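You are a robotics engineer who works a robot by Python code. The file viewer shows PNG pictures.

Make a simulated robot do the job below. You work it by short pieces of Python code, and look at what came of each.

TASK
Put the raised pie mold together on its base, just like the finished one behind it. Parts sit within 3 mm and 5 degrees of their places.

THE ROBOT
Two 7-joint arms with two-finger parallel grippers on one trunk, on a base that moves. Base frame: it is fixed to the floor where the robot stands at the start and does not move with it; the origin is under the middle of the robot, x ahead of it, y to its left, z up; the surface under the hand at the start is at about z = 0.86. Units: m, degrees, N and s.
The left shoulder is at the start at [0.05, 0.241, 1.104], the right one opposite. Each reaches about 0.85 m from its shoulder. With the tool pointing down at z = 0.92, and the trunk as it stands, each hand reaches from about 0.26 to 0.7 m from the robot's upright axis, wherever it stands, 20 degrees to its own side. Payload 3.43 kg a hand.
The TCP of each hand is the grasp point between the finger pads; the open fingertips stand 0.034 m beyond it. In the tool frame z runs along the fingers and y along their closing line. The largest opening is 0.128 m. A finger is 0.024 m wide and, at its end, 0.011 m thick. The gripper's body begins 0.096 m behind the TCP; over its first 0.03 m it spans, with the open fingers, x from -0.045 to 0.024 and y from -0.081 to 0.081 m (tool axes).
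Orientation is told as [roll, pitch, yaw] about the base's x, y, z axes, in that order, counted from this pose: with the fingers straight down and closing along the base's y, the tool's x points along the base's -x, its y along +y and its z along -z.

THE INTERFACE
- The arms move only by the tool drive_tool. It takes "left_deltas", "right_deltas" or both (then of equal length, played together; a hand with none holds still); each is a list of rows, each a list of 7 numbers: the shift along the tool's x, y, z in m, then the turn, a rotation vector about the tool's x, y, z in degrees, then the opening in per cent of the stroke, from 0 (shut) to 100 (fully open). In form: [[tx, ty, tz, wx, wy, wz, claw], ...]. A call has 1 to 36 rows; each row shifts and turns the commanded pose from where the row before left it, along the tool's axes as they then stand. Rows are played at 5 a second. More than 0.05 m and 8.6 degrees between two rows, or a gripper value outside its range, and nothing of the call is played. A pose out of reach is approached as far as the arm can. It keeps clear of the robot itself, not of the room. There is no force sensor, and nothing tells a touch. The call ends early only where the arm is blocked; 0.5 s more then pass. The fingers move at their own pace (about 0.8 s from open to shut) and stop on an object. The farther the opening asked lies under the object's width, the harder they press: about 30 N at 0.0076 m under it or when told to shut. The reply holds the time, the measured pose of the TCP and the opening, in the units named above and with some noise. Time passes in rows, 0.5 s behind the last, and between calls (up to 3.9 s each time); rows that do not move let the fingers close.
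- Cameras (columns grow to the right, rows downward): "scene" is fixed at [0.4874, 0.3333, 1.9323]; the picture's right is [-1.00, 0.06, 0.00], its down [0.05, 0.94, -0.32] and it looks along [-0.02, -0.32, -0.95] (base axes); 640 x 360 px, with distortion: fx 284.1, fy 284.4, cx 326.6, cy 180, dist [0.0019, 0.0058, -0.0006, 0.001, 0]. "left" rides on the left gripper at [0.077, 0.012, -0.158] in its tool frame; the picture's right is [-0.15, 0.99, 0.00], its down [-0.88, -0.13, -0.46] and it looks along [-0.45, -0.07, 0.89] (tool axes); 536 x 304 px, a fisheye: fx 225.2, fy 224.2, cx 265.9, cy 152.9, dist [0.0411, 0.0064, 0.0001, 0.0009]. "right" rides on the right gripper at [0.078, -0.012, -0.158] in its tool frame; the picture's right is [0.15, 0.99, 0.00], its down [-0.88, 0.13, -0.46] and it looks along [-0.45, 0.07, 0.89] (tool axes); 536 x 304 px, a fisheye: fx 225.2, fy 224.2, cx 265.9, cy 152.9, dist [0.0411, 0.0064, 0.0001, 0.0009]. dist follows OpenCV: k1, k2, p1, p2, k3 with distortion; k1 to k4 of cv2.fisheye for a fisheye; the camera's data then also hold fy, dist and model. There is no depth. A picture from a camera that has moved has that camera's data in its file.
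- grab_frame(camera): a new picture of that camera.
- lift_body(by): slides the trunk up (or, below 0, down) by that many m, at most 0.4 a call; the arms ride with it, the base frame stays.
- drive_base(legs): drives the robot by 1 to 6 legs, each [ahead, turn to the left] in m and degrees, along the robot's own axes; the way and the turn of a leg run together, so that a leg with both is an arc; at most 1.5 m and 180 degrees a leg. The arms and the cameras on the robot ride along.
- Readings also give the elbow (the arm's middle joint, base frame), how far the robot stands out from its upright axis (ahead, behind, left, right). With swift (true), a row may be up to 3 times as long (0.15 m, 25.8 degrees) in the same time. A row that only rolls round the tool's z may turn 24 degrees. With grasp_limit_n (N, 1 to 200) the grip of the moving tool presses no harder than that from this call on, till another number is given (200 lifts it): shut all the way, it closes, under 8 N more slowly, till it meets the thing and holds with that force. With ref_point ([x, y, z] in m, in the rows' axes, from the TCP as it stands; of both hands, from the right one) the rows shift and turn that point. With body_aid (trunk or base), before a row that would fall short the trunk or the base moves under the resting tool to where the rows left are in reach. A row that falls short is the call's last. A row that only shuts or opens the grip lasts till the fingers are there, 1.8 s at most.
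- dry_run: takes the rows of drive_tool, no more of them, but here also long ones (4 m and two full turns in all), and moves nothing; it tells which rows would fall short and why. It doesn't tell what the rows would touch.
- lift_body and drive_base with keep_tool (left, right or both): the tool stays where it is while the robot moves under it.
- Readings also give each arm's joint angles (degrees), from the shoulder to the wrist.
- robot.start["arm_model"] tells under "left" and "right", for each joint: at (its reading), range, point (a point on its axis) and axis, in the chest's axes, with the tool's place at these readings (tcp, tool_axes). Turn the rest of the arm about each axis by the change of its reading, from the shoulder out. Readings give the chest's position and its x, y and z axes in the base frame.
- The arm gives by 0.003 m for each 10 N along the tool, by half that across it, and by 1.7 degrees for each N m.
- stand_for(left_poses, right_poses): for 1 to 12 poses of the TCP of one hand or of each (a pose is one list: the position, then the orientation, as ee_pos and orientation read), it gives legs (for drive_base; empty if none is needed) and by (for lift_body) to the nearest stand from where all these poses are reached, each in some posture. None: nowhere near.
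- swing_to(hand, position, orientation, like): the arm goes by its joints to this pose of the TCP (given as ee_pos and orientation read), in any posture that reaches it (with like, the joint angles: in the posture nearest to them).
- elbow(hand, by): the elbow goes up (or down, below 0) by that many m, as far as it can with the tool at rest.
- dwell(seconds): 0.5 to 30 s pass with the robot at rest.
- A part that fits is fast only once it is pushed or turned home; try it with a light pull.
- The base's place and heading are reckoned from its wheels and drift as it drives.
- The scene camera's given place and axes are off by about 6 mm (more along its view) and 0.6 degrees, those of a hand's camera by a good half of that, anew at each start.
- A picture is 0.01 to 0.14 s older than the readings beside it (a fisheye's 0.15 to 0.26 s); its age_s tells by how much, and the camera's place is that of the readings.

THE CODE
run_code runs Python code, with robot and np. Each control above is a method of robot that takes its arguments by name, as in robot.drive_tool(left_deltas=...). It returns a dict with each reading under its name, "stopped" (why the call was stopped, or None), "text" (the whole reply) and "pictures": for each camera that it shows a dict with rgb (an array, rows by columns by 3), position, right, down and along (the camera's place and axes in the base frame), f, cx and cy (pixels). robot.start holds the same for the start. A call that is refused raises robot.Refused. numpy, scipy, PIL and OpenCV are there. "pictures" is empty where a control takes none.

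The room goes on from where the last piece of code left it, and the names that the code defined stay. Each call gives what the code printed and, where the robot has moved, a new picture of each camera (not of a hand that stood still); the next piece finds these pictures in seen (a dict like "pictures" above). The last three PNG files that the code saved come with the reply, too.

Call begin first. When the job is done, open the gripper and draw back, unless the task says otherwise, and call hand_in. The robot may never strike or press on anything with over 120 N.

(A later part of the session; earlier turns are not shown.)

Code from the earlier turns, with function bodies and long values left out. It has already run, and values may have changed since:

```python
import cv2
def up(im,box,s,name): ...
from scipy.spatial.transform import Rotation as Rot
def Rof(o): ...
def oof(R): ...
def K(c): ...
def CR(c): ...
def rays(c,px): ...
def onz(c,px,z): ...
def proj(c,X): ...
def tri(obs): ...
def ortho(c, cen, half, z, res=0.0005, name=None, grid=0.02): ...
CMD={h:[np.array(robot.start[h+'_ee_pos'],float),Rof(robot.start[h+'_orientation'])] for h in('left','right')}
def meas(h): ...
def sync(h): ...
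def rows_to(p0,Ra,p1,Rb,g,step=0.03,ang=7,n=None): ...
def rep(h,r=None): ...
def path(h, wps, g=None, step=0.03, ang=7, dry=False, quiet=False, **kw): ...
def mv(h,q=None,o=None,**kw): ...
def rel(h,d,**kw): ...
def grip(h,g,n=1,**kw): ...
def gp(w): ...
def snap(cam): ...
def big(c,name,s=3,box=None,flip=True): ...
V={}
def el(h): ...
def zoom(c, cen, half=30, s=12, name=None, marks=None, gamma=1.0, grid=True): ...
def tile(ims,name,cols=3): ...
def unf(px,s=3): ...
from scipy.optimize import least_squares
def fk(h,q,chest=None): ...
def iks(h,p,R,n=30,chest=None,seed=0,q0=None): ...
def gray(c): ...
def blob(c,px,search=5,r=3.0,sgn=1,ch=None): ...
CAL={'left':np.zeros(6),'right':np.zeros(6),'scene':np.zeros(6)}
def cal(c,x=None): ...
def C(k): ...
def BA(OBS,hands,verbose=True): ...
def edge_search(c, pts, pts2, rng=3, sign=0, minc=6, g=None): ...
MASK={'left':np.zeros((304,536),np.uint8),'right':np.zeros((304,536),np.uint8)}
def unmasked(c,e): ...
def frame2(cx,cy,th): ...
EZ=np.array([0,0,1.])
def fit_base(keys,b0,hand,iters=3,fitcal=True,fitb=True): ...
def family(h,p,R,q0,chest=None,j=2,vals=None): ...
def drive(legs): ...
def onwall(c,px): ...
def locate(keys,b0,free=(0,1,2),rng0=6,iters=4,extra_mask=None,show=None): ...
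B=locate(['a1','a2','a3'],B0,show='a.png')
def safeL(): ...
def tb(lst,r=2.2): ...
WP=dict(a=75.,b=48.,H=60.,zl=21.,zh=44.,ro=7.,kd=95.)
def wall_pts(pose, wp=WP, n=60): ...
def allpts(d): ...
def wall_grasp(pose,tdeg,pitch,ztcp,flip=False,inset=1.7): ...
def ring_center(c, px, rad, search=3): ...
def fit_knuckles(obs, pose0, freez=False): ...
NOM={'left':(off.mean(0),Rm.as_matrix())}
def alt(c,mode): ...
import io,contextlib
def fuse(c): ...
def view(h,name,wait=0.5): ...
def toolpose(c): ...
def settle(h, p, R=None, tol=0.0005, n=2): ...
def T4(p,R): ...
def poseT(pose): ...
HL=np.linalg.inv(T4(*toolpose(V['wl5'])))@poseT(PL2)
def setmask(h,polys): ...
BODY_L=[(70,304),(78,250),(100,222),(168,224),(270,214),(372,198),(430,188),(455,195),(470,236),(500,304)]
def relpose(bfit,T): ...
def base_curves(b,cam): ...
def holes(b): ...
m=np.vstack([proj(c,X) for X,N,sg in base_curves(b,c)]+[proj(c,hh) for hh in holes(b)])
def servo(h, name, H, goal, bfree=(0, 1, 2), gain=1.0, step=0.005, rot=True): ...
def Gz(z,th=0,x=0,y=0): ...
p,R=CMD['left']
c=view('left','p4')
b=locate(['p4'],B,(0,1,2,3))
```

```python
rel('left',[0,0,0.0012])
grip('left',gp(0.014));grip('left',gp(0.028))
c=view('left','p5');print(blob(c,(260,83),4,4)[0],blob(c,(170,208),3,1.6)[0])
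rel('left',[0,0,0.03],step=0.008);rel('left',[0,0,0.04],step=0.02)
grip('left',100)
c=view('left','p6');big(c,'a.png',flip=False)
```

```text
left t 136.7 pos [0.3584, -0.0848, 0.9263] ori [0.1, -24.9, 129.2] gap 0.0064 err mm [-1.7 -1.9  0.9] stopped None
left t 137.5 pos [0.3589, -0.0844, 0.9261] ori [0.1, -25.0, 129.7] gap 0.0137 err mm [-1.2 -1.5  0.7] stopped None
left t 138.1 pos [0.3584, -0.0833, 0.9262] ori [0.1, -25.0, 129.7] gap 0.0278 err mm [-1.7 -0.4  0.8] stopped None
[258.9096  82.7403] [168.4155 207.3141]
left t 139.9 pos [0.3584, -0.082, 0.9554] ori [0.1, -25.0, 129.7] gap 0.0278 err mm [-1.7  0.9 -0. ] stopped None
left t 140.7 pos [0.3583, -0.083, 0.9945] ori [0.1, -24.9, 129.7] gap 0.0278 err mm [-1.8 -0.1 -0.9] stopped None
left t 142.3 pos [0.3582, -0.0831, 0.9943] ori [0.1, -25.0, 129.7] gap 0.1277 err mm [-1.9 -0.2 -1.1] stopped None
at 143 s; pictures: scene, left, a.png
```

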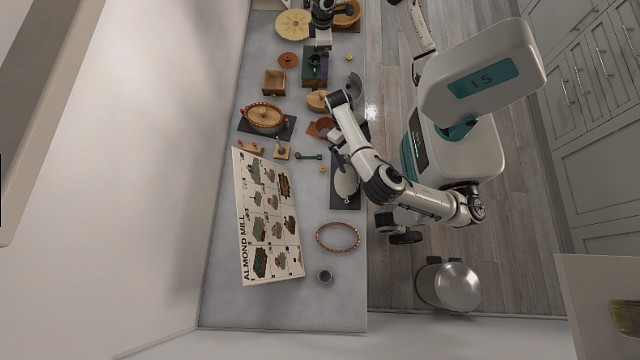

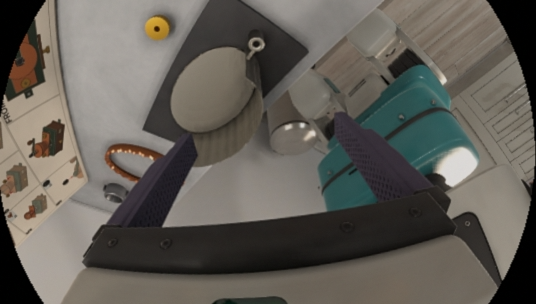

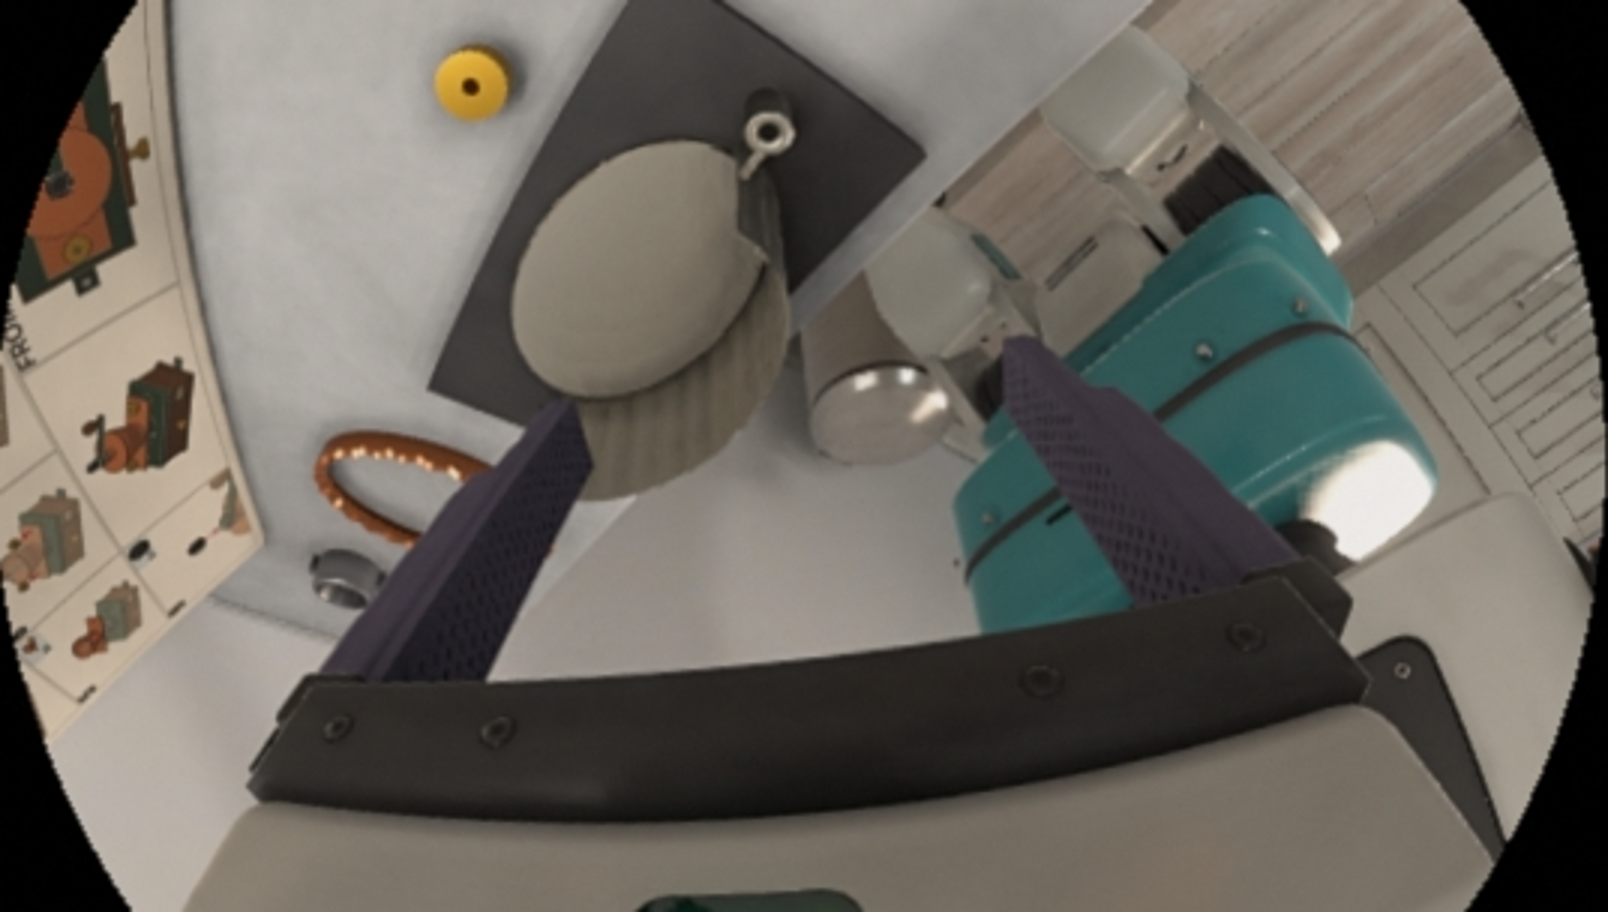

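```python
B=np.array([389.1,-21.5,84.03,869.4,874.2,72.79,45.8,115.23,60.03])
def camover(h,X,o,ztcp):
    R=Rof(o);off,Rc=NOM[h];off=off+Rc@CAL[h][:3]/1e3;p=np.array(X)-R@off;p[2]=ztcp;return p
hR,hL=holes(B)
grip('left',10)
mv('left',camover('left',hR,[0,0,175],1.0),[0,0,175]);el('left')
mv('left',camover('left',hR,[0,0,175],0.93),step=0.02);view('left','k1')
rel('left',[0,0,0.06]);mv('left',camover('left',hL,[0,0,175],0.99));mv('left',camover('left',hL,[0,0,175],0.94),step=0.02);view('left','k2')
tile([zoom(V[k],proj(C(k),X)[0],25,16,marks=proj(C(k),[X,X+[0,0,z]]),gamma=0.6) for k,X,z in(('k1',hR,.023),('k2',hL,.047))],'a.png',2)
```

```text
left t 144.2 pos [0.3582, -0.0831, 0.9942] ori [0.1, -25.0, 129.7] gap 0.0132 err mm [-1.9 -0.2 -1.2] stopped None
left t 146.3 pos [0.3049, -0.0984, 0.9996] ori [-0.2, 0.3, 175.0] gap 0.0132 err mm [-0.8 -0.8 -0.4] stopped None
  elbow [0.2653, 0.1837, 1.3362] q [140.3, 4.4, -107.7, 108.6, -42.9, 68.0, 80.7] out [0.474, 0.28, 0.309, 0.545] chest [0.0172, -0.0659, 1.1001]
left t 147.5 pos [0.3061, -0.0986, 0.9295] ori [-0.3, 0.1, 174.9] gap 0.0132 err mm [ 0.4 -1.  -0.5] stopped None
left t 148.9 pos [0.3058, -0.0995, 0.9911] ori [-0.2, 0.2, 174.9] gap 0.0132 err mm [ 0.1 -1.9  1.1] stopped None
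left t 150.7 pos [0.3254, 0.0911, 0.9925] ori [0.0, 0.2, 174.9] gap 0.0132 err mm [-0.1 -0.2  2.5] stopped None
left t 151.7 pos [0.3272, 0.0901, 0.9401] ori [-0.1, 0.1, 174.9] gap 0.0132 err mm [ 1.7 -1.2  0.1] stopped None
at 152 s; pictures: scene, left, a.png
```

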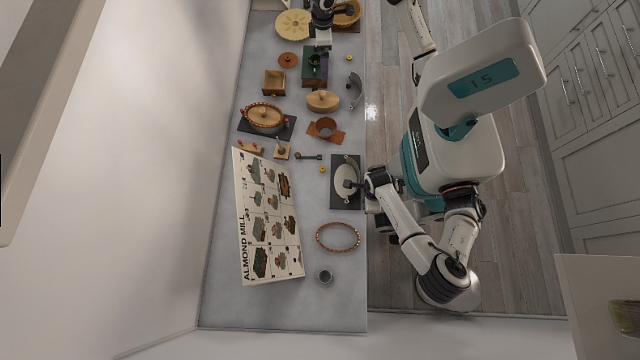

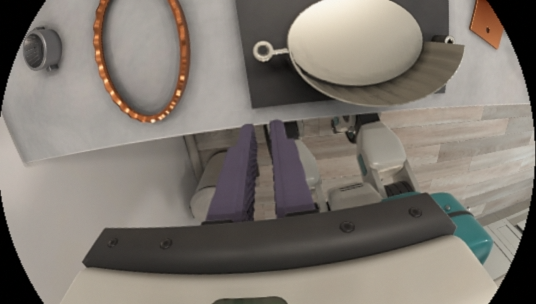

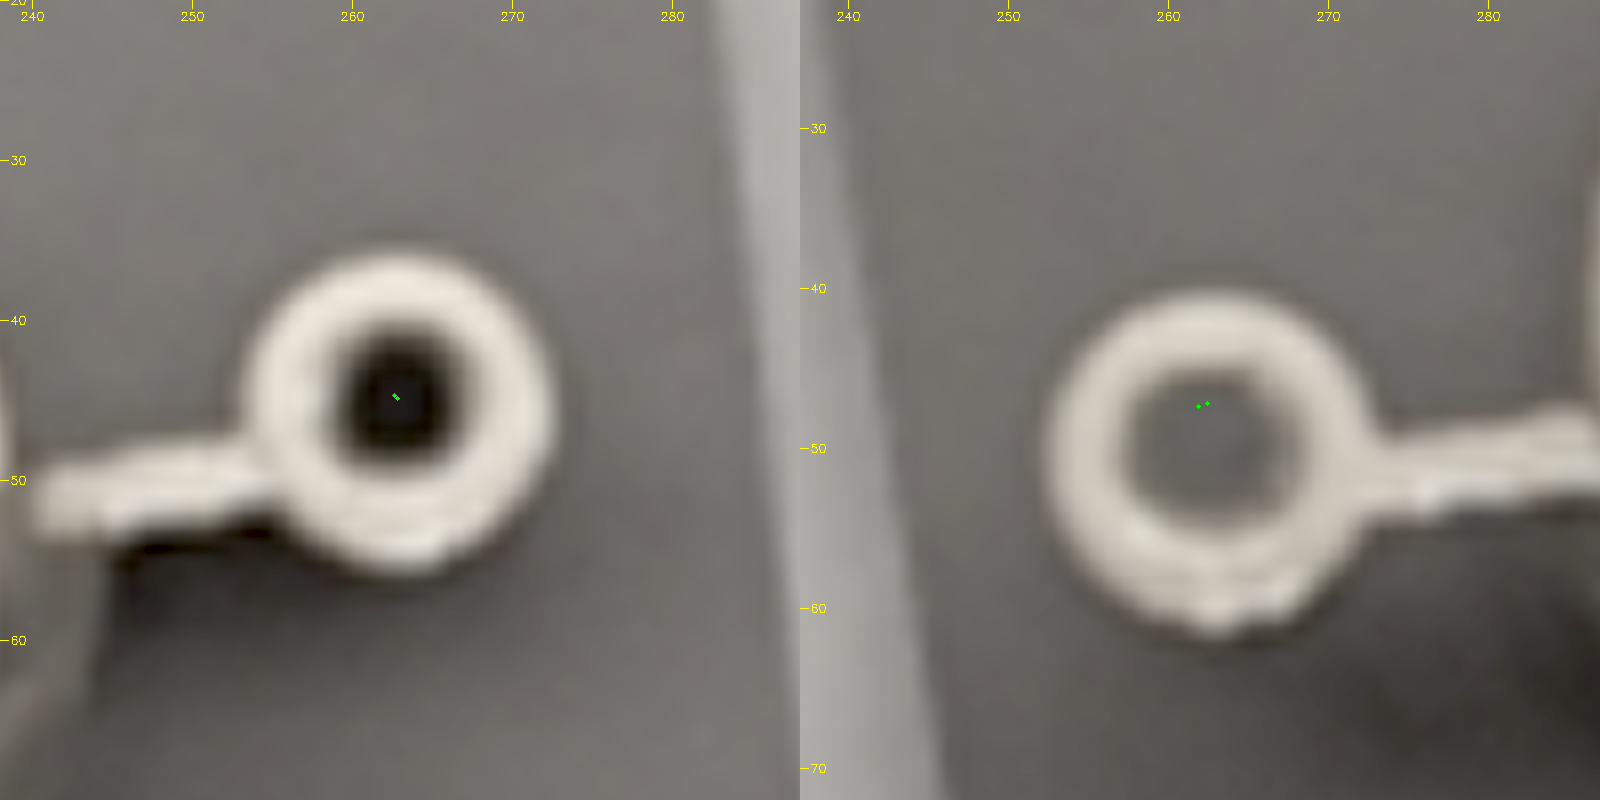

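```python
def fit_circle(c,X,r,sign,rng=2.5,minc=5,iters=3,freer=True,arc=None,g=None):
    X=np.array(X,float);t=np.linspace(0,2*np.pi,48,endpoint=False);U=np.c_[np.cos(t),np.sin(t),0*t]
    for it in range(iters):
        e,n,ok=edge_search(c,proj(c,X+U*r),proj(c,X+U*r*1.3),rng,sign,minc,g=g)
        if arc is not None: ok&=arc(U)
        f=lambda z:np.r_[((proj(c,np.r_[z[:2]/1e3,X[2]]+U[ok]*z[2]/1e3)-e[ok])*n[ok]).sum(1),(z[2]-r*1e3)*(0.01 if freer else 10)]
        s=least_squares(f,[X[0]*1e3,X[1]*1e3,r*1e3],loss='cauchy',f_scale=0.3);X[:2]=s.x[:2]/1e3;r=s.x[2]/1e3
    return X,r,ok.sum()
def inb(b,X):
    o,u,v=frame2(b[0]/1e3,b[1]/1e3,b[2]);d=np.array(X)-o;return np.round(np.array([d@u,d@v,X[2]-b[3]/1e3])*1e3,2)
setmask('left',[BODY_L,[(232,115),(290,115),(320,215),(200,225)]])
def wallmask(b,c,walls=(0,),pad=4):
    m=np.zeros((304,536),np.uint8)
    for th in walls:
        d=wall_pts([b[0],b[1],b[2]+th,b[3]],dict(WP,H=64,ro=9))
        bot=proj(c,d['bot']);top=proj(c,d['top'])
        for i in range(len(bot)-1): cv2.fillConvexPoly(m,np.array([bot[i],bot[i+1],top[i+1],top[i]]).round().astype(np.int32),1)
        for cc,z in((d['cl'],-.022),(d['ch'],-.024)):
            cv2.fillConvexPoly(m,cv2.convexHull(np.vstack([proj(c,cc),proj(c,cc+[0,0,z])]).round().astype(np.int32)),1)
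    return cv2.dilate(m,np.ones((2*pad+1,2*pad+1),np.uint8))
def em(walls):
    cache={}
    def f(k,j,X,e):
        if k not in cache: cache[k]=wallmask(B,C(k),walls)
        return cache[k][np.clip(e[:,1].round().astype(int),0,303),np.clip(e[:,0].round().astype(int),0,535)]==0
    return f
for k,X,z in(('k1',hR,.023),('k2',hL,.047)):
    b=locate([k],B,(0,1,2,3),extra_mask=em((0,)),rng0=4,show='a.png' if k=='k1' else 'b.png');c=C(k)
    X=X.copy();X[2]=b[3]/1e3+z
    Xo,ro,n=fit_circle(c,X,0.008,-1,3);Xi,ri,n2=fit_circle(c,Xo,0.004,1,2)
    print(inb(b,Xo),ro,n,inb(b,Xi),ri,n2)
```

```text
['k1'] [388.02 -21.8   84.13 870.18 874.2 ] rms 0.19 n 81
[-94.66  -0.15  23.  ] 0.007580401450423682 48 [-94.85  -0.69  23.  ] 0.003965601451600706 48
['k2'] [389.13 -22.55  83.85 869.53 874.2 ] rms 0.14 n 47
[95.65  3.05 47.  ] 0.007617389660794894 46 [95.58  2.53 47.  ] 0.004278451137237147 48
at 152 s; pictures: a.png, b.png
```

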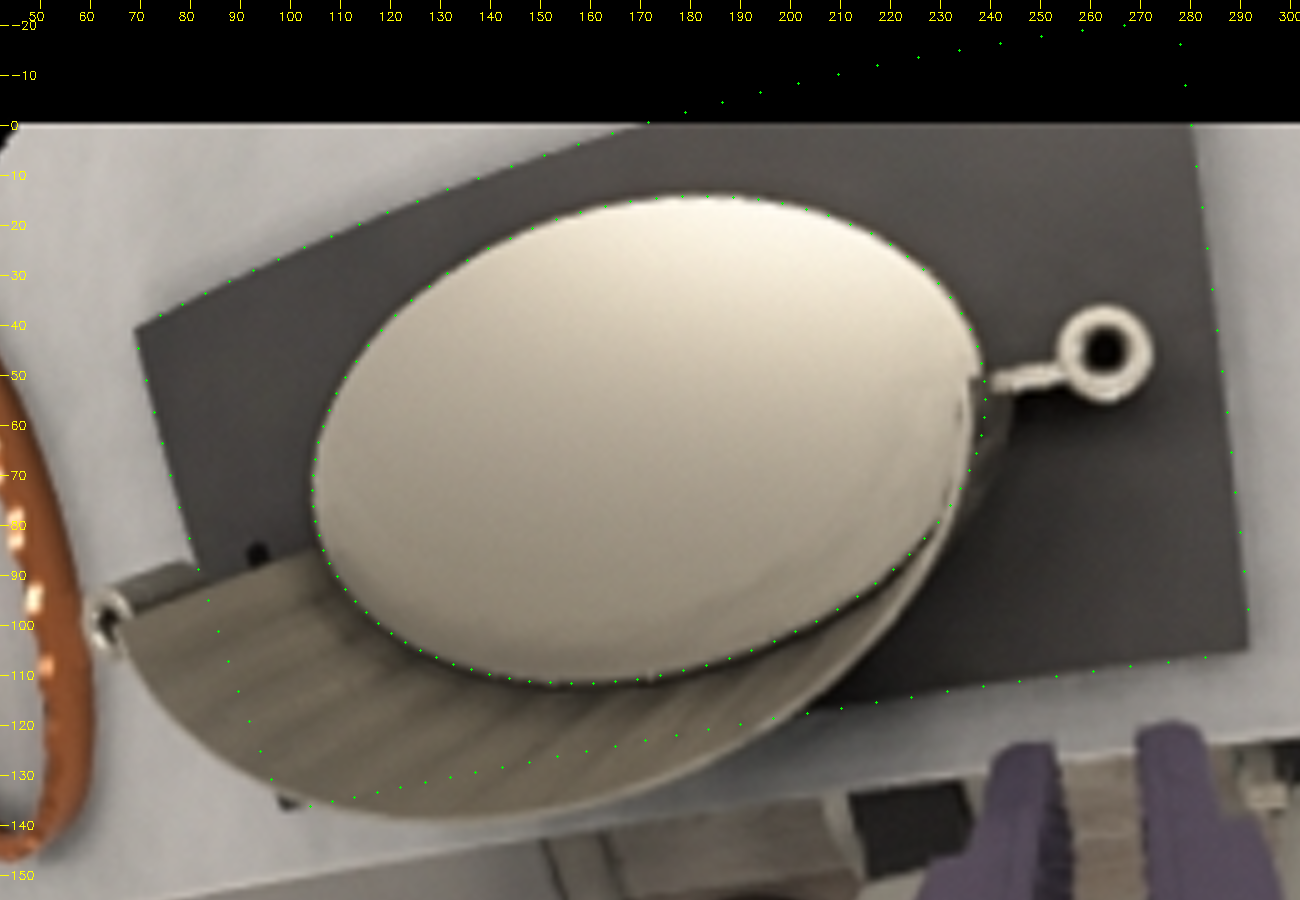

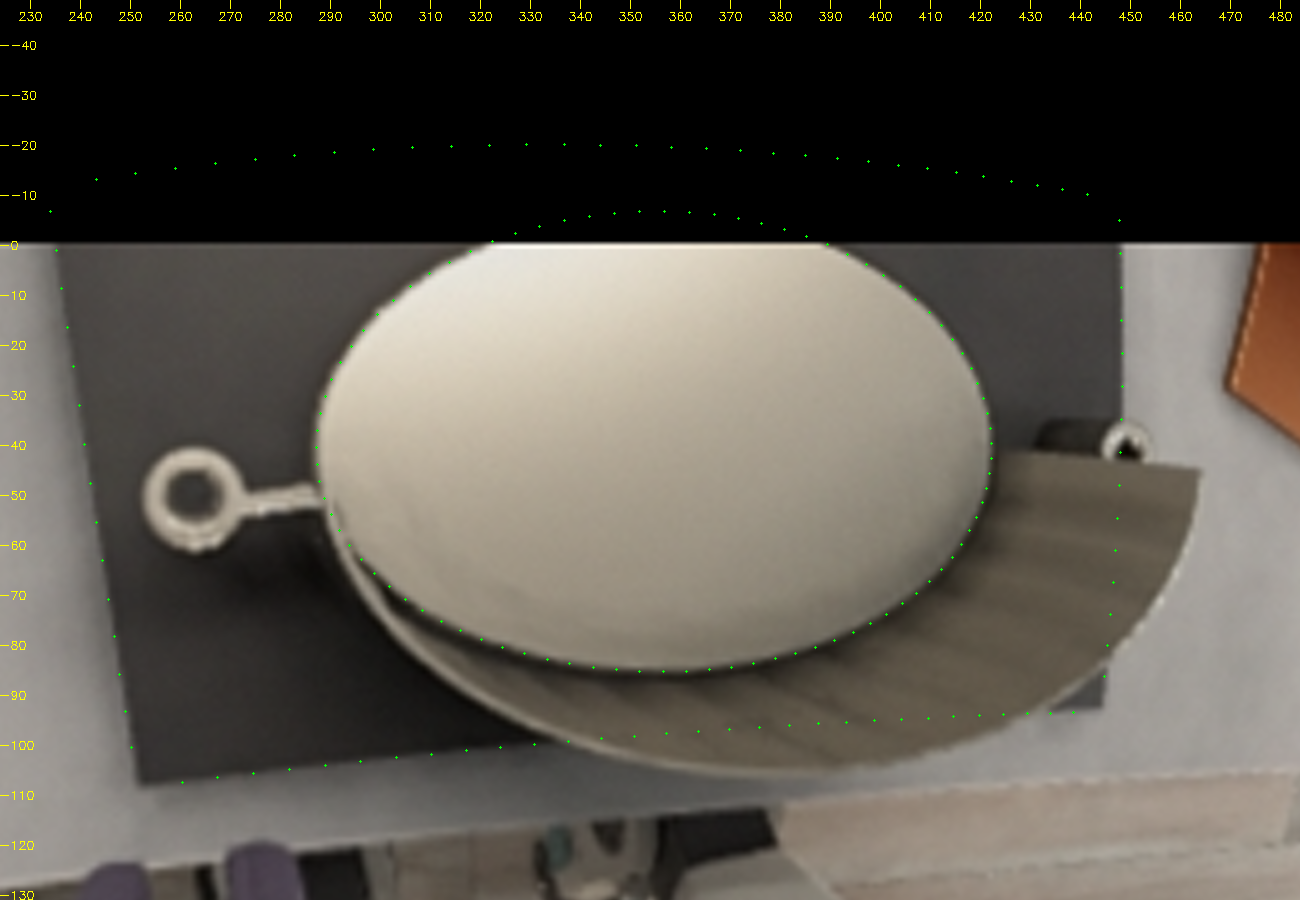

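```python
def bpt(u_,v_,z_=0,b=None):
    b=B if b is None else b
    o,u,v=frame2(b[0]/1e3,b[1]/1e3,b[2]);return o+u*u_/1e3+v*v_/1e3+EZ*(b[3]+z_)/1e3
B[:4]=[388.9,-21.9,84.02,869.6]
Rn=Rof([0,8,156.3]);cp=bpt(34,46.8,10);nrm=np.array([np.cos(np.radians(156.3)),np.sin(np.radians(156.3)),0])
pc=cp-Rn@np.array([0.012,0,0.034]);print(pc)
rel('left',[0,0,0.06]);grip('left',0)
mv('left',pc+nrm*0.012+[0,0,0.08],Rn);el('left')
mv('left',pc+nrm*0.012,step=0.015);mv('left',pc+nrm*0.004,step=0.003)
c=view('left','n0');big(c,'a.png',flip=False)
setmask('left',[BODY_L,[(236,115),(284,115),(312,215),(208,225)]])
b=locate(['n0'],B,(0,1,2,3),extra_mask=em((0,)),rng0=4)
for u_,v_,z_ in((-94.7,-0.3,23),(95.6,2.9,47)):
    for dz in(-2,0,2):
        X,r,n=fit_circle(c,bpt(u_,v_,z_+dz,b),0.0076,-1,3,freer=False);print(inb(b,X),n)
```

```text
[0.3307 0.0235 0.9116]
left t 153.0 pos [0.3255, 0.0906, 1.0009] ori [0.0, 0.2, 174.8] gap 0.0132 err mm [ 0.  -0.7  0.9] stopped None
left t 153.7 pos [0.3255, 0.0907, 1.0009] ori [0.0, 0.2, 174.9] gap 0.0001 err mm [ 0.  -0.6  0.9] stopped None
left t 154.8 pos [0.3198, 0.0257, 0.9901] ori [-0.2, 7.7, 156.3] gap 0.0001 err mm [ 0.1 -2.6 -1.5] stopped None
  elbow [0.2366, 0.3209, 1.3168] q [143.0, 30.5, -113.4, 130.7, -57.1, 66.1, 61.6] out [0.474, 0.28, 0.449, 0.545] chest [0.0177, -0.0659, 1.1005]
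left t 156.5 pos [0.3174, 0.0275, 0.9116] ori [0.1, 8.0, 156.3] gap 0.0001 err mm [-2.3 -0.8  0. ] stopped None
left t 157.5 pos [0.3253, 0.0249, 0.9121] ori [0.1, 8.0, 156.3] gap 0.0001 err mm [-1.7 -0.2  0.5] stopped None
['n0'] [389.36 -22.85  84.02 869.25 874.2 ] rms 0.15 n 68
[-89.01   1.98  21.  ] 2
[-93.84   4.41  23.  ] 8
[-93.31   5.24  25.  ] 3
[96.01  1.88 45.  ] 19
[95.57  1.28 47.  ] 19
[94.61  1.35 49.  ] 19
at 158 s; pictures: scene, left, a.png
```

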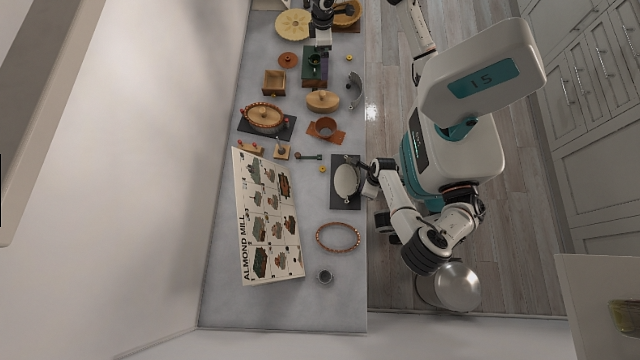

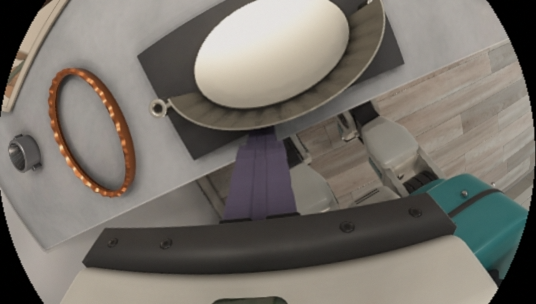

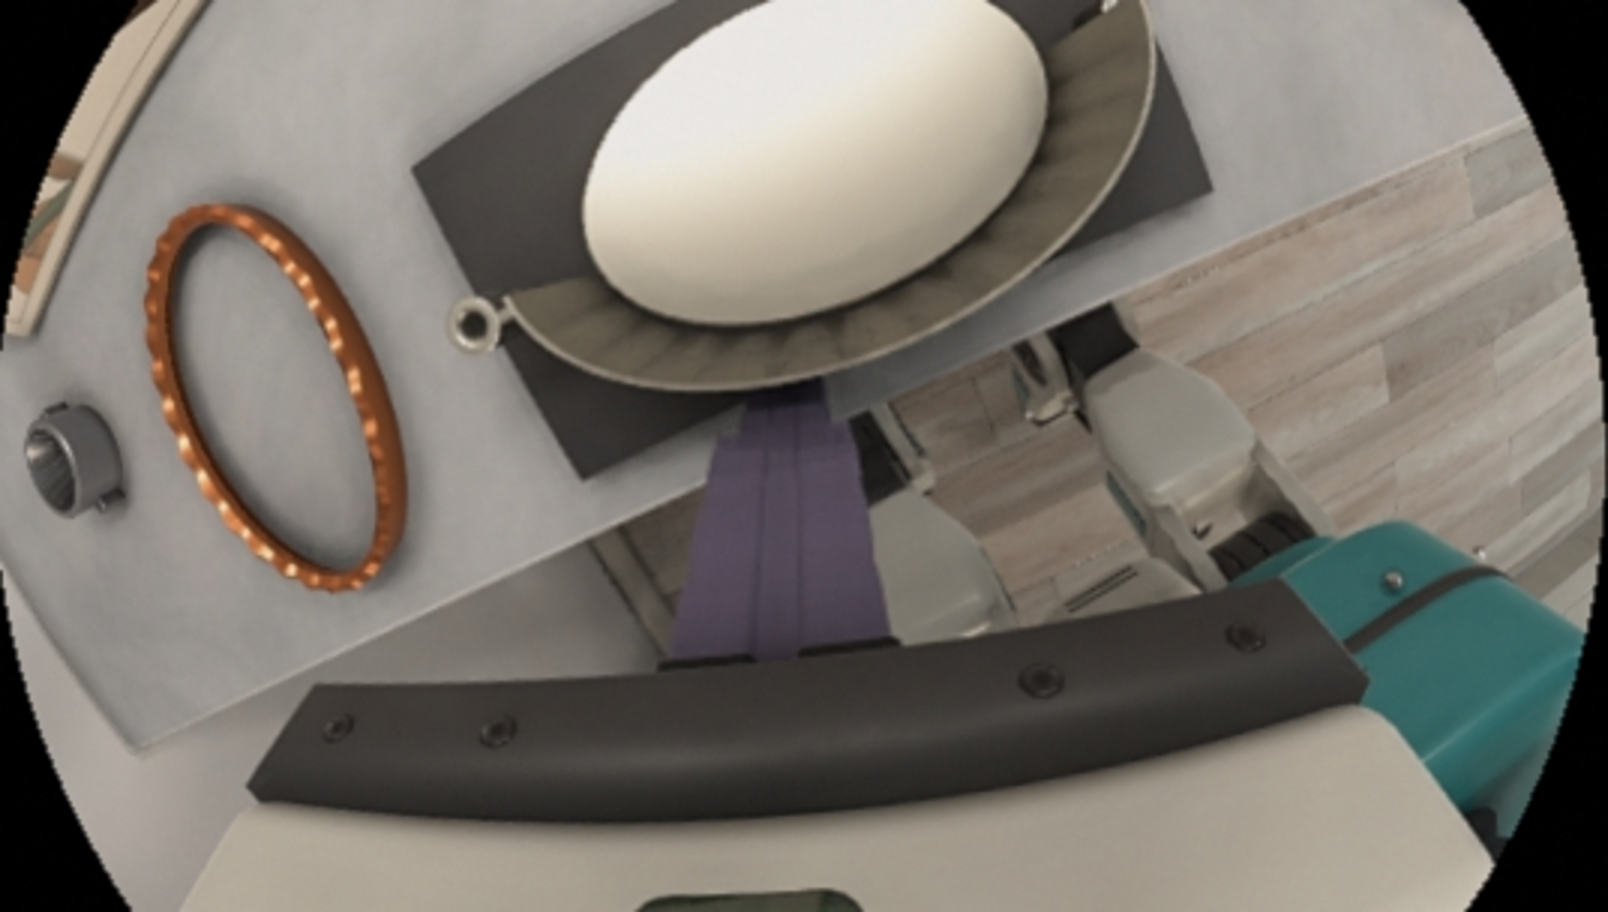

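```python
def occ(walls,b=None,mar=1.0):
    def f(k,j,X,e):
        bb=B if b is None else b;c=C(k);cp=np.array(c['position']);o,u,v=frame2(bb[0]/1e3,bb[1]/1e3,bb[2])
        ok=np.ones(len(X),bool);hs=np.linspace(0.0,0.066,67)+bb[3]/1e3
        s=np.clip((hs[None,:]-X[:,2:3])/(cp[2]-X[:,2:3]),0,1)
        Q=X[:,None]+s[...,None]*(cp-X)[:,None];U=(Q-o)@u*1e3;W=(Q-o)@v*1e3;Z=Q[...,2]*1e3-bb[3]
        for th,dv in walls:
            sg=1 if th==0 else -1;Uu=U*sg;Ww=W*sg-dv
            inner=(Uu/(75-mar))**2+(Ww/(48-mar))**2>1;outer=(Uu/(79+mar))**2+(Ww/(52+mar))**2<1
            ok&=~(inner&outer&(Ww>-3)).any(1)
            ok&=~((np.hypot(Uu+95,Ww)<11)&(Z<26)).any(1);ok&=~((np.hypot(Uu-95,Ww)<11)&(Z<50)&(Z>21)).any(1)
        return ok
    return f
def knuckle(k,b,u_,v_,z_,rin=0.0042):
    c=C(k);X=bpt(u_,v_,z_,b)
    Xo,ro,n=fit_circle(c,X,0.0076,-1,2.5,freer=False);Xi,ri,n2=fit_circle(c,X,rin,1,2)
    print('   outer',inb(b,Xo),n,'inner',inb(b,Xi),round(ri*1e3,1),n2);return inb(b,Xo),inb(b,Xi)
for k in('k1','k2','n0'):
    b=locate([k],B,(0,1,2,3),extra_mask=occ([(0,1)]),rng0=4)
    if k!='n0': knuckle(k,b,-94.7,-0.3,23)
    knuckle(k,b,95.6,2.3,47)
```

```text
['k1'] [388.12 -21.79  84.08 869.93 874.2 ] rms 0.17 n 116
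   outer [-94.68  -0.13  23.  ] 48 inner [-94.88  -0.67  23.  ] 4.0 48
   outer [97.72  2.   47.  ] 31 inner [96.97  2.94 47.  ] 3.6 37
['k2'] [389.34 -22.56  84.04 869.23 874.2 ] rms 0.16 n 83
   outer [-95.91   0.23  23.  ] 21 inner [-96.21   0.21  23.  ] 4.0 30
   outer [95.65  2.95 47.  ] 46 inner [95.57  2.43 47.  ] 4.3 48
['n0'] [389.51 -22.8   84.02 868.94 874.2 ] rms 0.16 n 111
   outer [95.79  2.31 47.  ] 42 inner [96.41  2.66 47.  ] 3.8 48
at 158 s; pictures: none, as the robot has not moved
```

```python
WP.update(H=64.5,zl=24.,zh=48.5)
for i in range(9):
    rel('left',-nrm*(0.002 if i==0 else 0.0008),quiet=True);view('left','n1')
    b=locate(['n1'],B,(0,1,2,3),extra_mask=occ([(0,1)]),rng0=4,iters=3)
    ko,ki=knuckle('n1',b,95.3,1.5,48.5);print('   tip',inb(b,T4(*toolpose(V['n1']))[:3]@np.array([.012,0,.034,1])))
    if (ko[1]+ki[1])/2<0.8: break
```

```text
['n1'] [389.59 -22.75  84.04 868.96 874.2 ] rms 0.15 n 115
   outer [95.    2.31 48.5 ] 42 inner [95.56  2.67 48.5 ] 3.9 48
   tip [34.68 50.52 10.85]
['n1'] [389.15 -21.88  84.06 869.65 874.2 ] rms 0.17 n 115
   outer [95.03  2.41 48.5 ] 38 inner [95.53  2.84 48.5 ] 3.7 48
   tip [34.7  49.67 10.84]
['n1'] [389.1  -21.31  84.02 868.73 874.2 ] rms 0.17 n 116
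   outer [95.07  2.39 48.5 ] 41 inner [95.58  2.8  48.5 ] 3.9 48
   tip [33.72 48.61 10.82]
['n1'] [389.09 -21.36  84.02 868.7  874.2 ] rms 0.17 n 116
   outer [95.03  2.48 48.5 ] 41 inner [95.52  2.89 48.5 ] 3.9 48
   tip [33.75 48.61 10.85]
['n1'] [389.32 -21.94  84.04 868.94 874.2 ] rms 0.16 n 116
   outer [95.02  2.35 48.5 ] 41 inner [95.6   2.46 48.5 ] 3.9 48
   tip [33.8  47.57 10.94]
['n1'] [389.46 -22.51  84.   869.26 874.2 ] rms 0.15 n 116
   outer [94.88  1.84 48.5 ] 40 inner [95.21  2.18 48.5 ] 3.7 48
   tip [32.85 46.68 10.81]
['n1'] [389.38 -22.78  84.03 869.84 874.2 ] rms 0.17 n 116
   outer [95.37  0.94 48.5 ] 37 inner [95.13  0.41 48.5 ] 3.9 48
   tip [32.89 45.76  9.79]
at 165 s; pictures: scene, left
```

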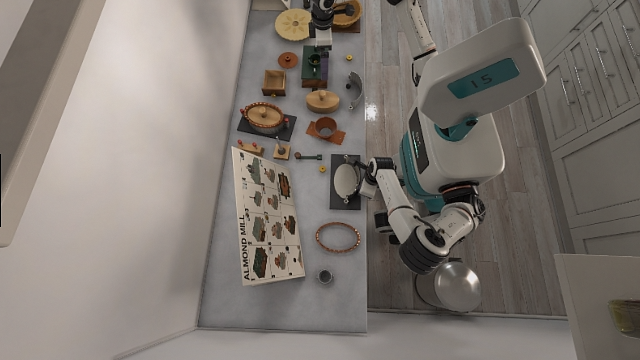

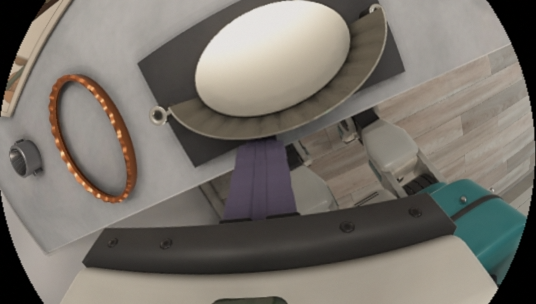

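```python
rel('left',nrm*0.012,step=0.006,quiet=True);rel('left',[0,0,0.08],quiet=True)
hR,hL=holes(B)
def check_top(X,name,z=0.975,walls=((0,0),)):
    mv('left',camover('left',X,[0,0,175],z),[0,0,175],quiet=True);view('left',name)
    return locate([name],B,(0,1,2,3),extra_mask=occ(walls),rng0=4)
b=check_top(bpt(0,-10),'k3');knuckle('k3',b,-95,0,24);knuckle('k3',b,95,0.5,48.5)
b=check_top(hR,'k4');knuckle('k4',b,-95,0,24)
b=check_top(hL,'k5');knuckle('k5',b,95,0.5,48.5);el('left')
big(V['k3'],'a.png',flip=False)
```

```text
['k3'] [389.57 -22.74  84.06 868.5  874.2 ] rms 0.19 n 138
   outer [-95.3   -0.09  24.  ] 48 inner [-95.4   -0.48  24.  ] 3.6 48
   outer [95.26  0.72 48.5 ] 37 inner [95.27  0.52 48.5 ] 3.7 48
['k4'] [389.73 -22.23  84.13 868.08 874.2 ] rms 0.16 n 125
   outer [-94.94  -0.1   24.  ] 47 inner [-95.23  -0.29  24.  ] 3.7 48
['k5'] [388.33 -22.74  84.13 869.01 874.2 ] rms 0.17 n 94
   outer [95.26  0.72 48.5 ] 47 inner [95.53  0.16 48.5 ] 3.9 48
  elbow [0.2159, 0.3577, 1.3026] q [144.4, 38.6, -123.3, 129.9, -54.3, 70.8, 67.1] out [0.474, 0.28, 0.492, 0.545] chest [0.018, -0.0666, 1.1017]
at 172 s; pictures: scene, left, a.png
```

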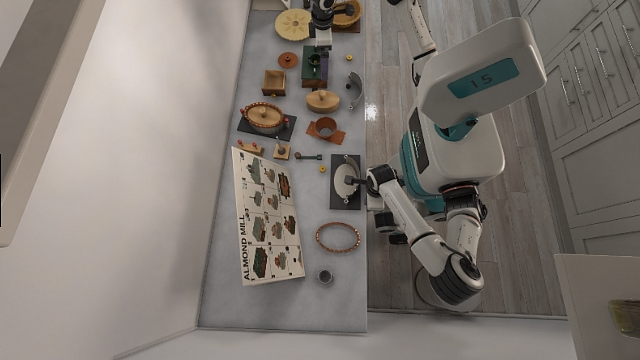

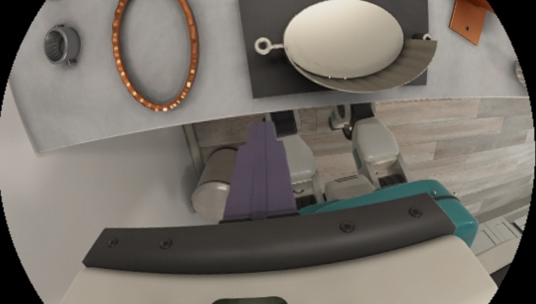

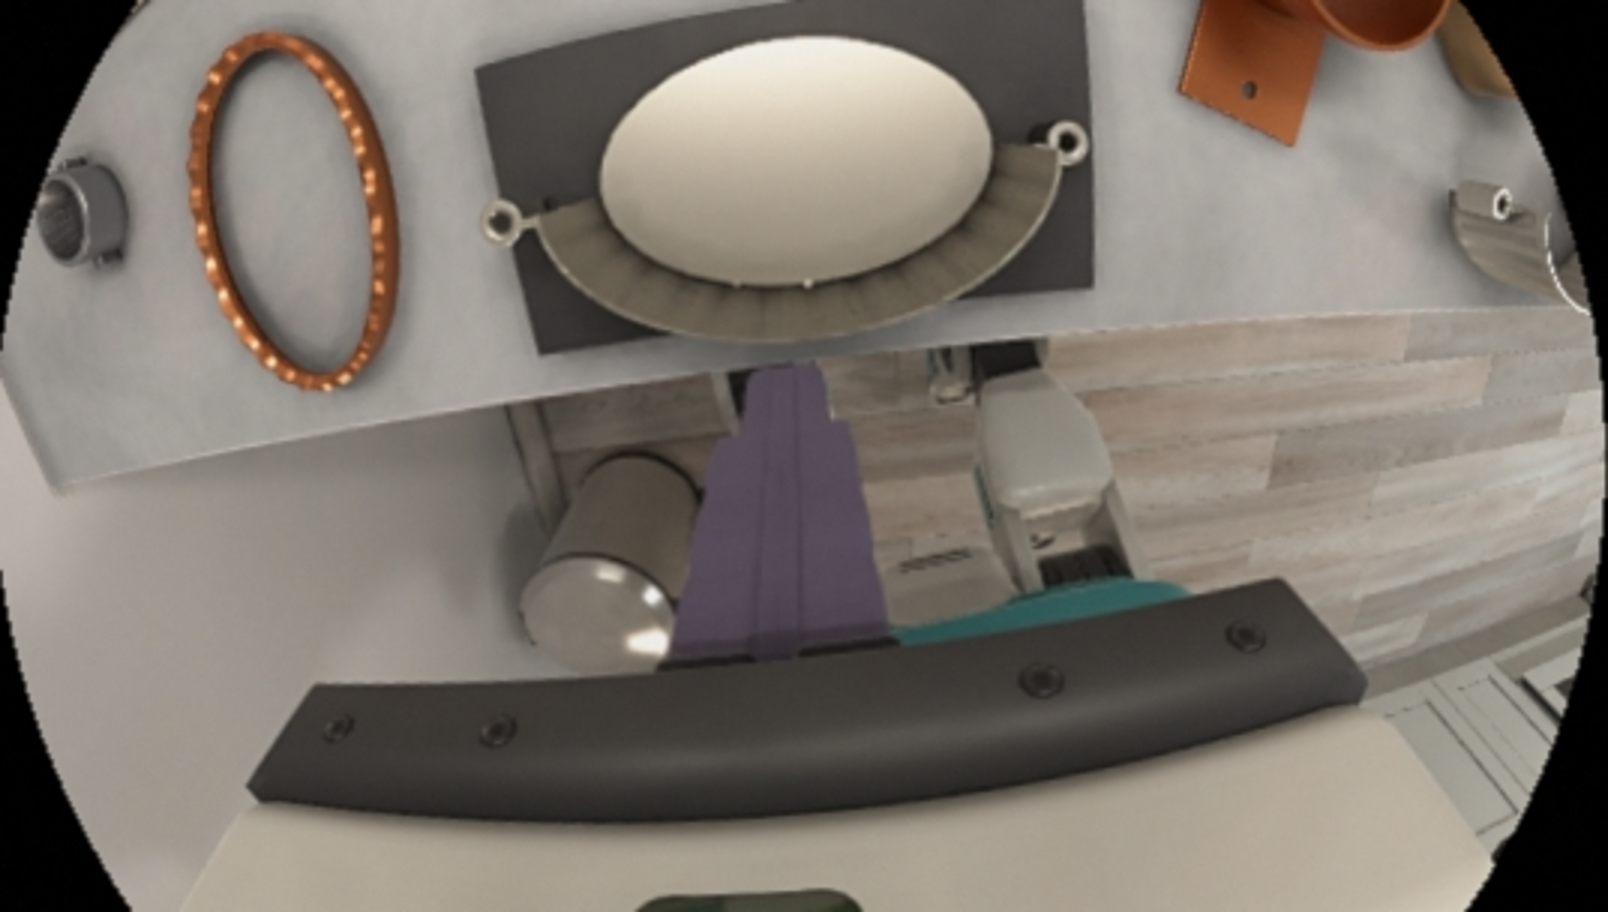

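```python
mv('left',[0.42,0.12,1.08],[0,0,120]);el('left')
mv('left',[0.47,0.22,1.10],[0,0,60]);el('left')
ims=[]
s=np.linspace(0,2*np.pi,25);U=np.c_[np.cos(s),np.sin(s),0*s]*0.0076
for k,pl,ph in[('w1',(318,121.4),(209,169)),('wl1',(327.6,102.1),(237.8,182.4)),('wl2',(299.1,66.6),(221.9,171.1))]:
    c=C(k)
    for px,z,L in((pl,0.8821,(0,.024)),(ph,0.9066,(0,.0235))):
        X=onz(c,px,z)[0];ims.append(zoom(c,np.array(px)-[0,6],(14,18),14,marks=np.vstack([proj(c,X+U-[0,0,l]) for l in L]),gamma=0.8))
tile(ims,'a.png',4)
```

```text
left t 173.9 pos [0.4195, 0.119, 1.0802] ori [0.1, 0.0, 119.8] gap 0.0001 err mm [-0.5 -1.   0.2] stopped None
  elbow [0.2419, 0.3609, 1.2782] q [136.6, 39.2, -109.9, 101.1, -53.6, 94.9, -3.7] out [0.474, 0.28, 0.492, 0.545] chest [0.0166, -0.0656, 1.1005]
left t 176.2 pos [0.4689, 0.2189, 1.1] ori [-0.2, 0.0, 60.0] gap 0.0001 err mm [-1.1 -1.1  0. ] stopped None
  elbow [0.239, 0.3915, 1.2425] q [129.7, 46.9, -103.9, 87.2, -63.7, 106.6, -79.5] out [0.522, 0.28, 0.522, 0.545] chest [0.0165, -0.0657, 1.1001]
at 176 s; pictures: scene, left, a.png
```

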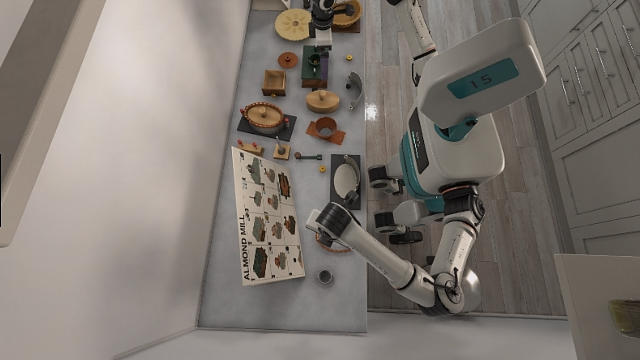

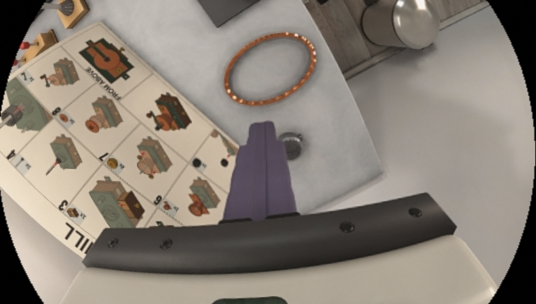

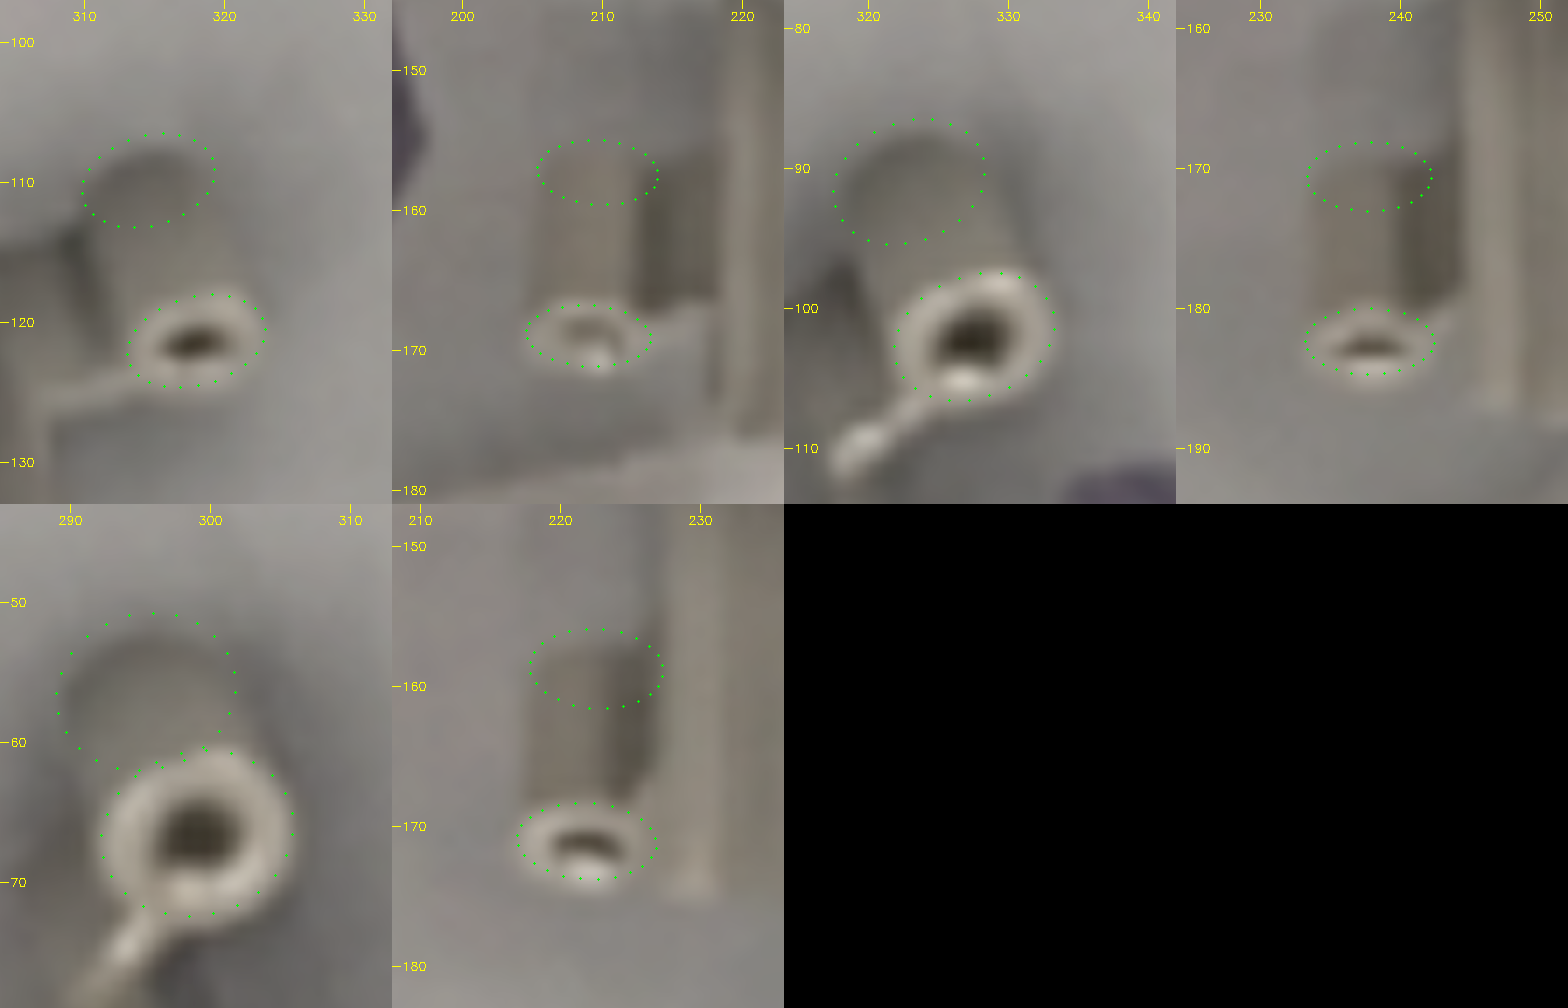

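```python
poses=[([0.42,-0.10,1.05],[0,0,0]),([0.42,-0.03,0.99],[0,0,0]),([0.43,-0.04,1.0],[0,-20,20]),([0.42,-0.02,0.99],[0,0,45]),([0.40,-0.01,0.99],[0,0,90]),([0.40,-0.02,1.0],[0,-20,90]),([0.38,-0.02,0.99],[0,0,135]),([0.37,-0.03,0.99],[0,0,175]),([0.40,-0.05,1.02],[0,0,90]),([0.42,-0.05,1.0],[0,10,0]),([0.41,-0.05,0.99],[0,0,-45]),([0.40,-0.06,0.99],[0,0,-85])]
for i,(p,o) in enumerate(poses):
    with contextlib.redirect_stdout(io.StringIO()): r=mv('right',p,o,dry=True)
    if 'every row' not in r['text']: print(i,r['text']);continue
    r=mv('right',p,o,quiet=True);view('right','cr%d'%i);el('right')
    if r['stopped']: break
tile([V[k]['rgb'] for k in V if k.startswith('cr')],'a.png')
```

```text
0 right hand would fall short: row 8, 9, 10, 11 (row 8: joint 2 at its end (1 is at the shoulder); short by 0.008 m and 0.0 degrees; another posture of the arm reaches the last pose; with body_aid the robot looks for a place from which the rows are in reach)
1 right hand would fall short: row 9, 10, 11, 12, 13, 14 (row 9: joint 2 at its end (1 is at the shoulder); short by 0.021 m and 0.0 degrees; another posture of the arm reaches the last pose; with body_aid the robot looks for a place from which the rows are in reach)
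2 right hand would fall short: row 10, 11, 12, 13 (row 10: joint 2 at its end (1 is at the shoulder); short by 0.026 m and 2.0 degrees; another posture of the arm reaches the last pose; with body_aid the robot looks for a place from which the rows are in reach)
3 right hand would fall short: row 9, 10, 11, 12, 13, 14 (row 9: joint 2 at its end (1 is at the shoulder); short by 0.031 m and 3.0 degrees; another posture of the arm reaches the last pose; with body_aid the robot looks for a place from which the rows are in reach)
4 right hand would fall short: row 9, 10, 11, 12, 13, 14, 15 (row 9: joint 2 at its end (1 is at the shoulder); short by 0.014 m and 3.0 degrees; another posture of the arm reaches the last pose; with body_aid the robot looks for a place from which the rows are in reach)
5 right hand would fall short: row 12, 13, 14 (row 12: joint 1, 2 at its end (1 is at the shoulder); short by 0.03 m and 7.0 degrees; another posture of the arm reaches the last pose; with body_aid the robot looks for a place from which the rows are in reach)
6 right hand would fall short: row 13, 14, 15, 16, 17, 18, 19, 20 (row 13: joint 2 at its end (1 is at the shoulder); short by 0.021 m and 7.0 degrees; another posture of the arm reaches the last pose; with body_aid the robot looks for a place from which the rows are in reach)
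7 right hand would fall short: row 17, 18, 19, 20, 21, 22, 23, 24, 25, 26 (row 17: joint 1, 2 at its end (1 is at the shoulder); short by 0.014 m and 6.0 degrees; another posture of the arm reaches the last pose; with body_aid the robot looks for a place from which the rows are in reach)
8 right hand would fall short: row 9, 10, 11, 12, 13 (row 9: joint 2 at its end (1 is at the shoulder); short by 0.025 m and 6.0 degrees; another posture of the arm reaches the last pose; with body_aid the robot looks for a place from which the rows are in reach)
9 right hand would fall short: row 8, 9, 10, 11, 12, 13 (row 8: joint 2 at its end (1 is at the shoulder); short by 0.012 m and 1.0 degrees; another posture of the arm reaches the last pose; with body_aid the robot looks for a place from which the rows are in reach)
10 right hand would fall short: row 9, 10, 11, 12, 13 (row 9: joint 1, 2 at its end (1 is at the shoulder); short by 0.022 m and 2.0 degrees; another posture of the arm reaches the last pose; with body_aid the robot looks for a place from which the rows are in reach)
11 right hand would fall short: row 9, 10, 11, 12, 13 (row 9: joint 1, 2 at its end (1 is at the shoulder); short by 0.011 m and 2.0 degrees; another posture of the arm reaches the last pose; with body_aid the robot looks for a place from which the rows are in reach)
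Traceback (most recent call last):
  File "code56", line 8, in <module>
    tile([V[k]['rgb'] for k in V if k.startswith('cr')],'a.png')
    ~~~~^^^^^^^^^^^^^^^^^^^^^^^^^^^^^^^^^^^^^^^^^^^^^^^^^^^^^^^^
  File "code10", line 22, in tile
    H=max(i.shape[0] for i in ims);W=max(i.shape[1] for i in ims);rows=(len(ims)+cols-1)//cols
ValueError: max() iterable argument is empty
at 176 s; pictures: scene
```

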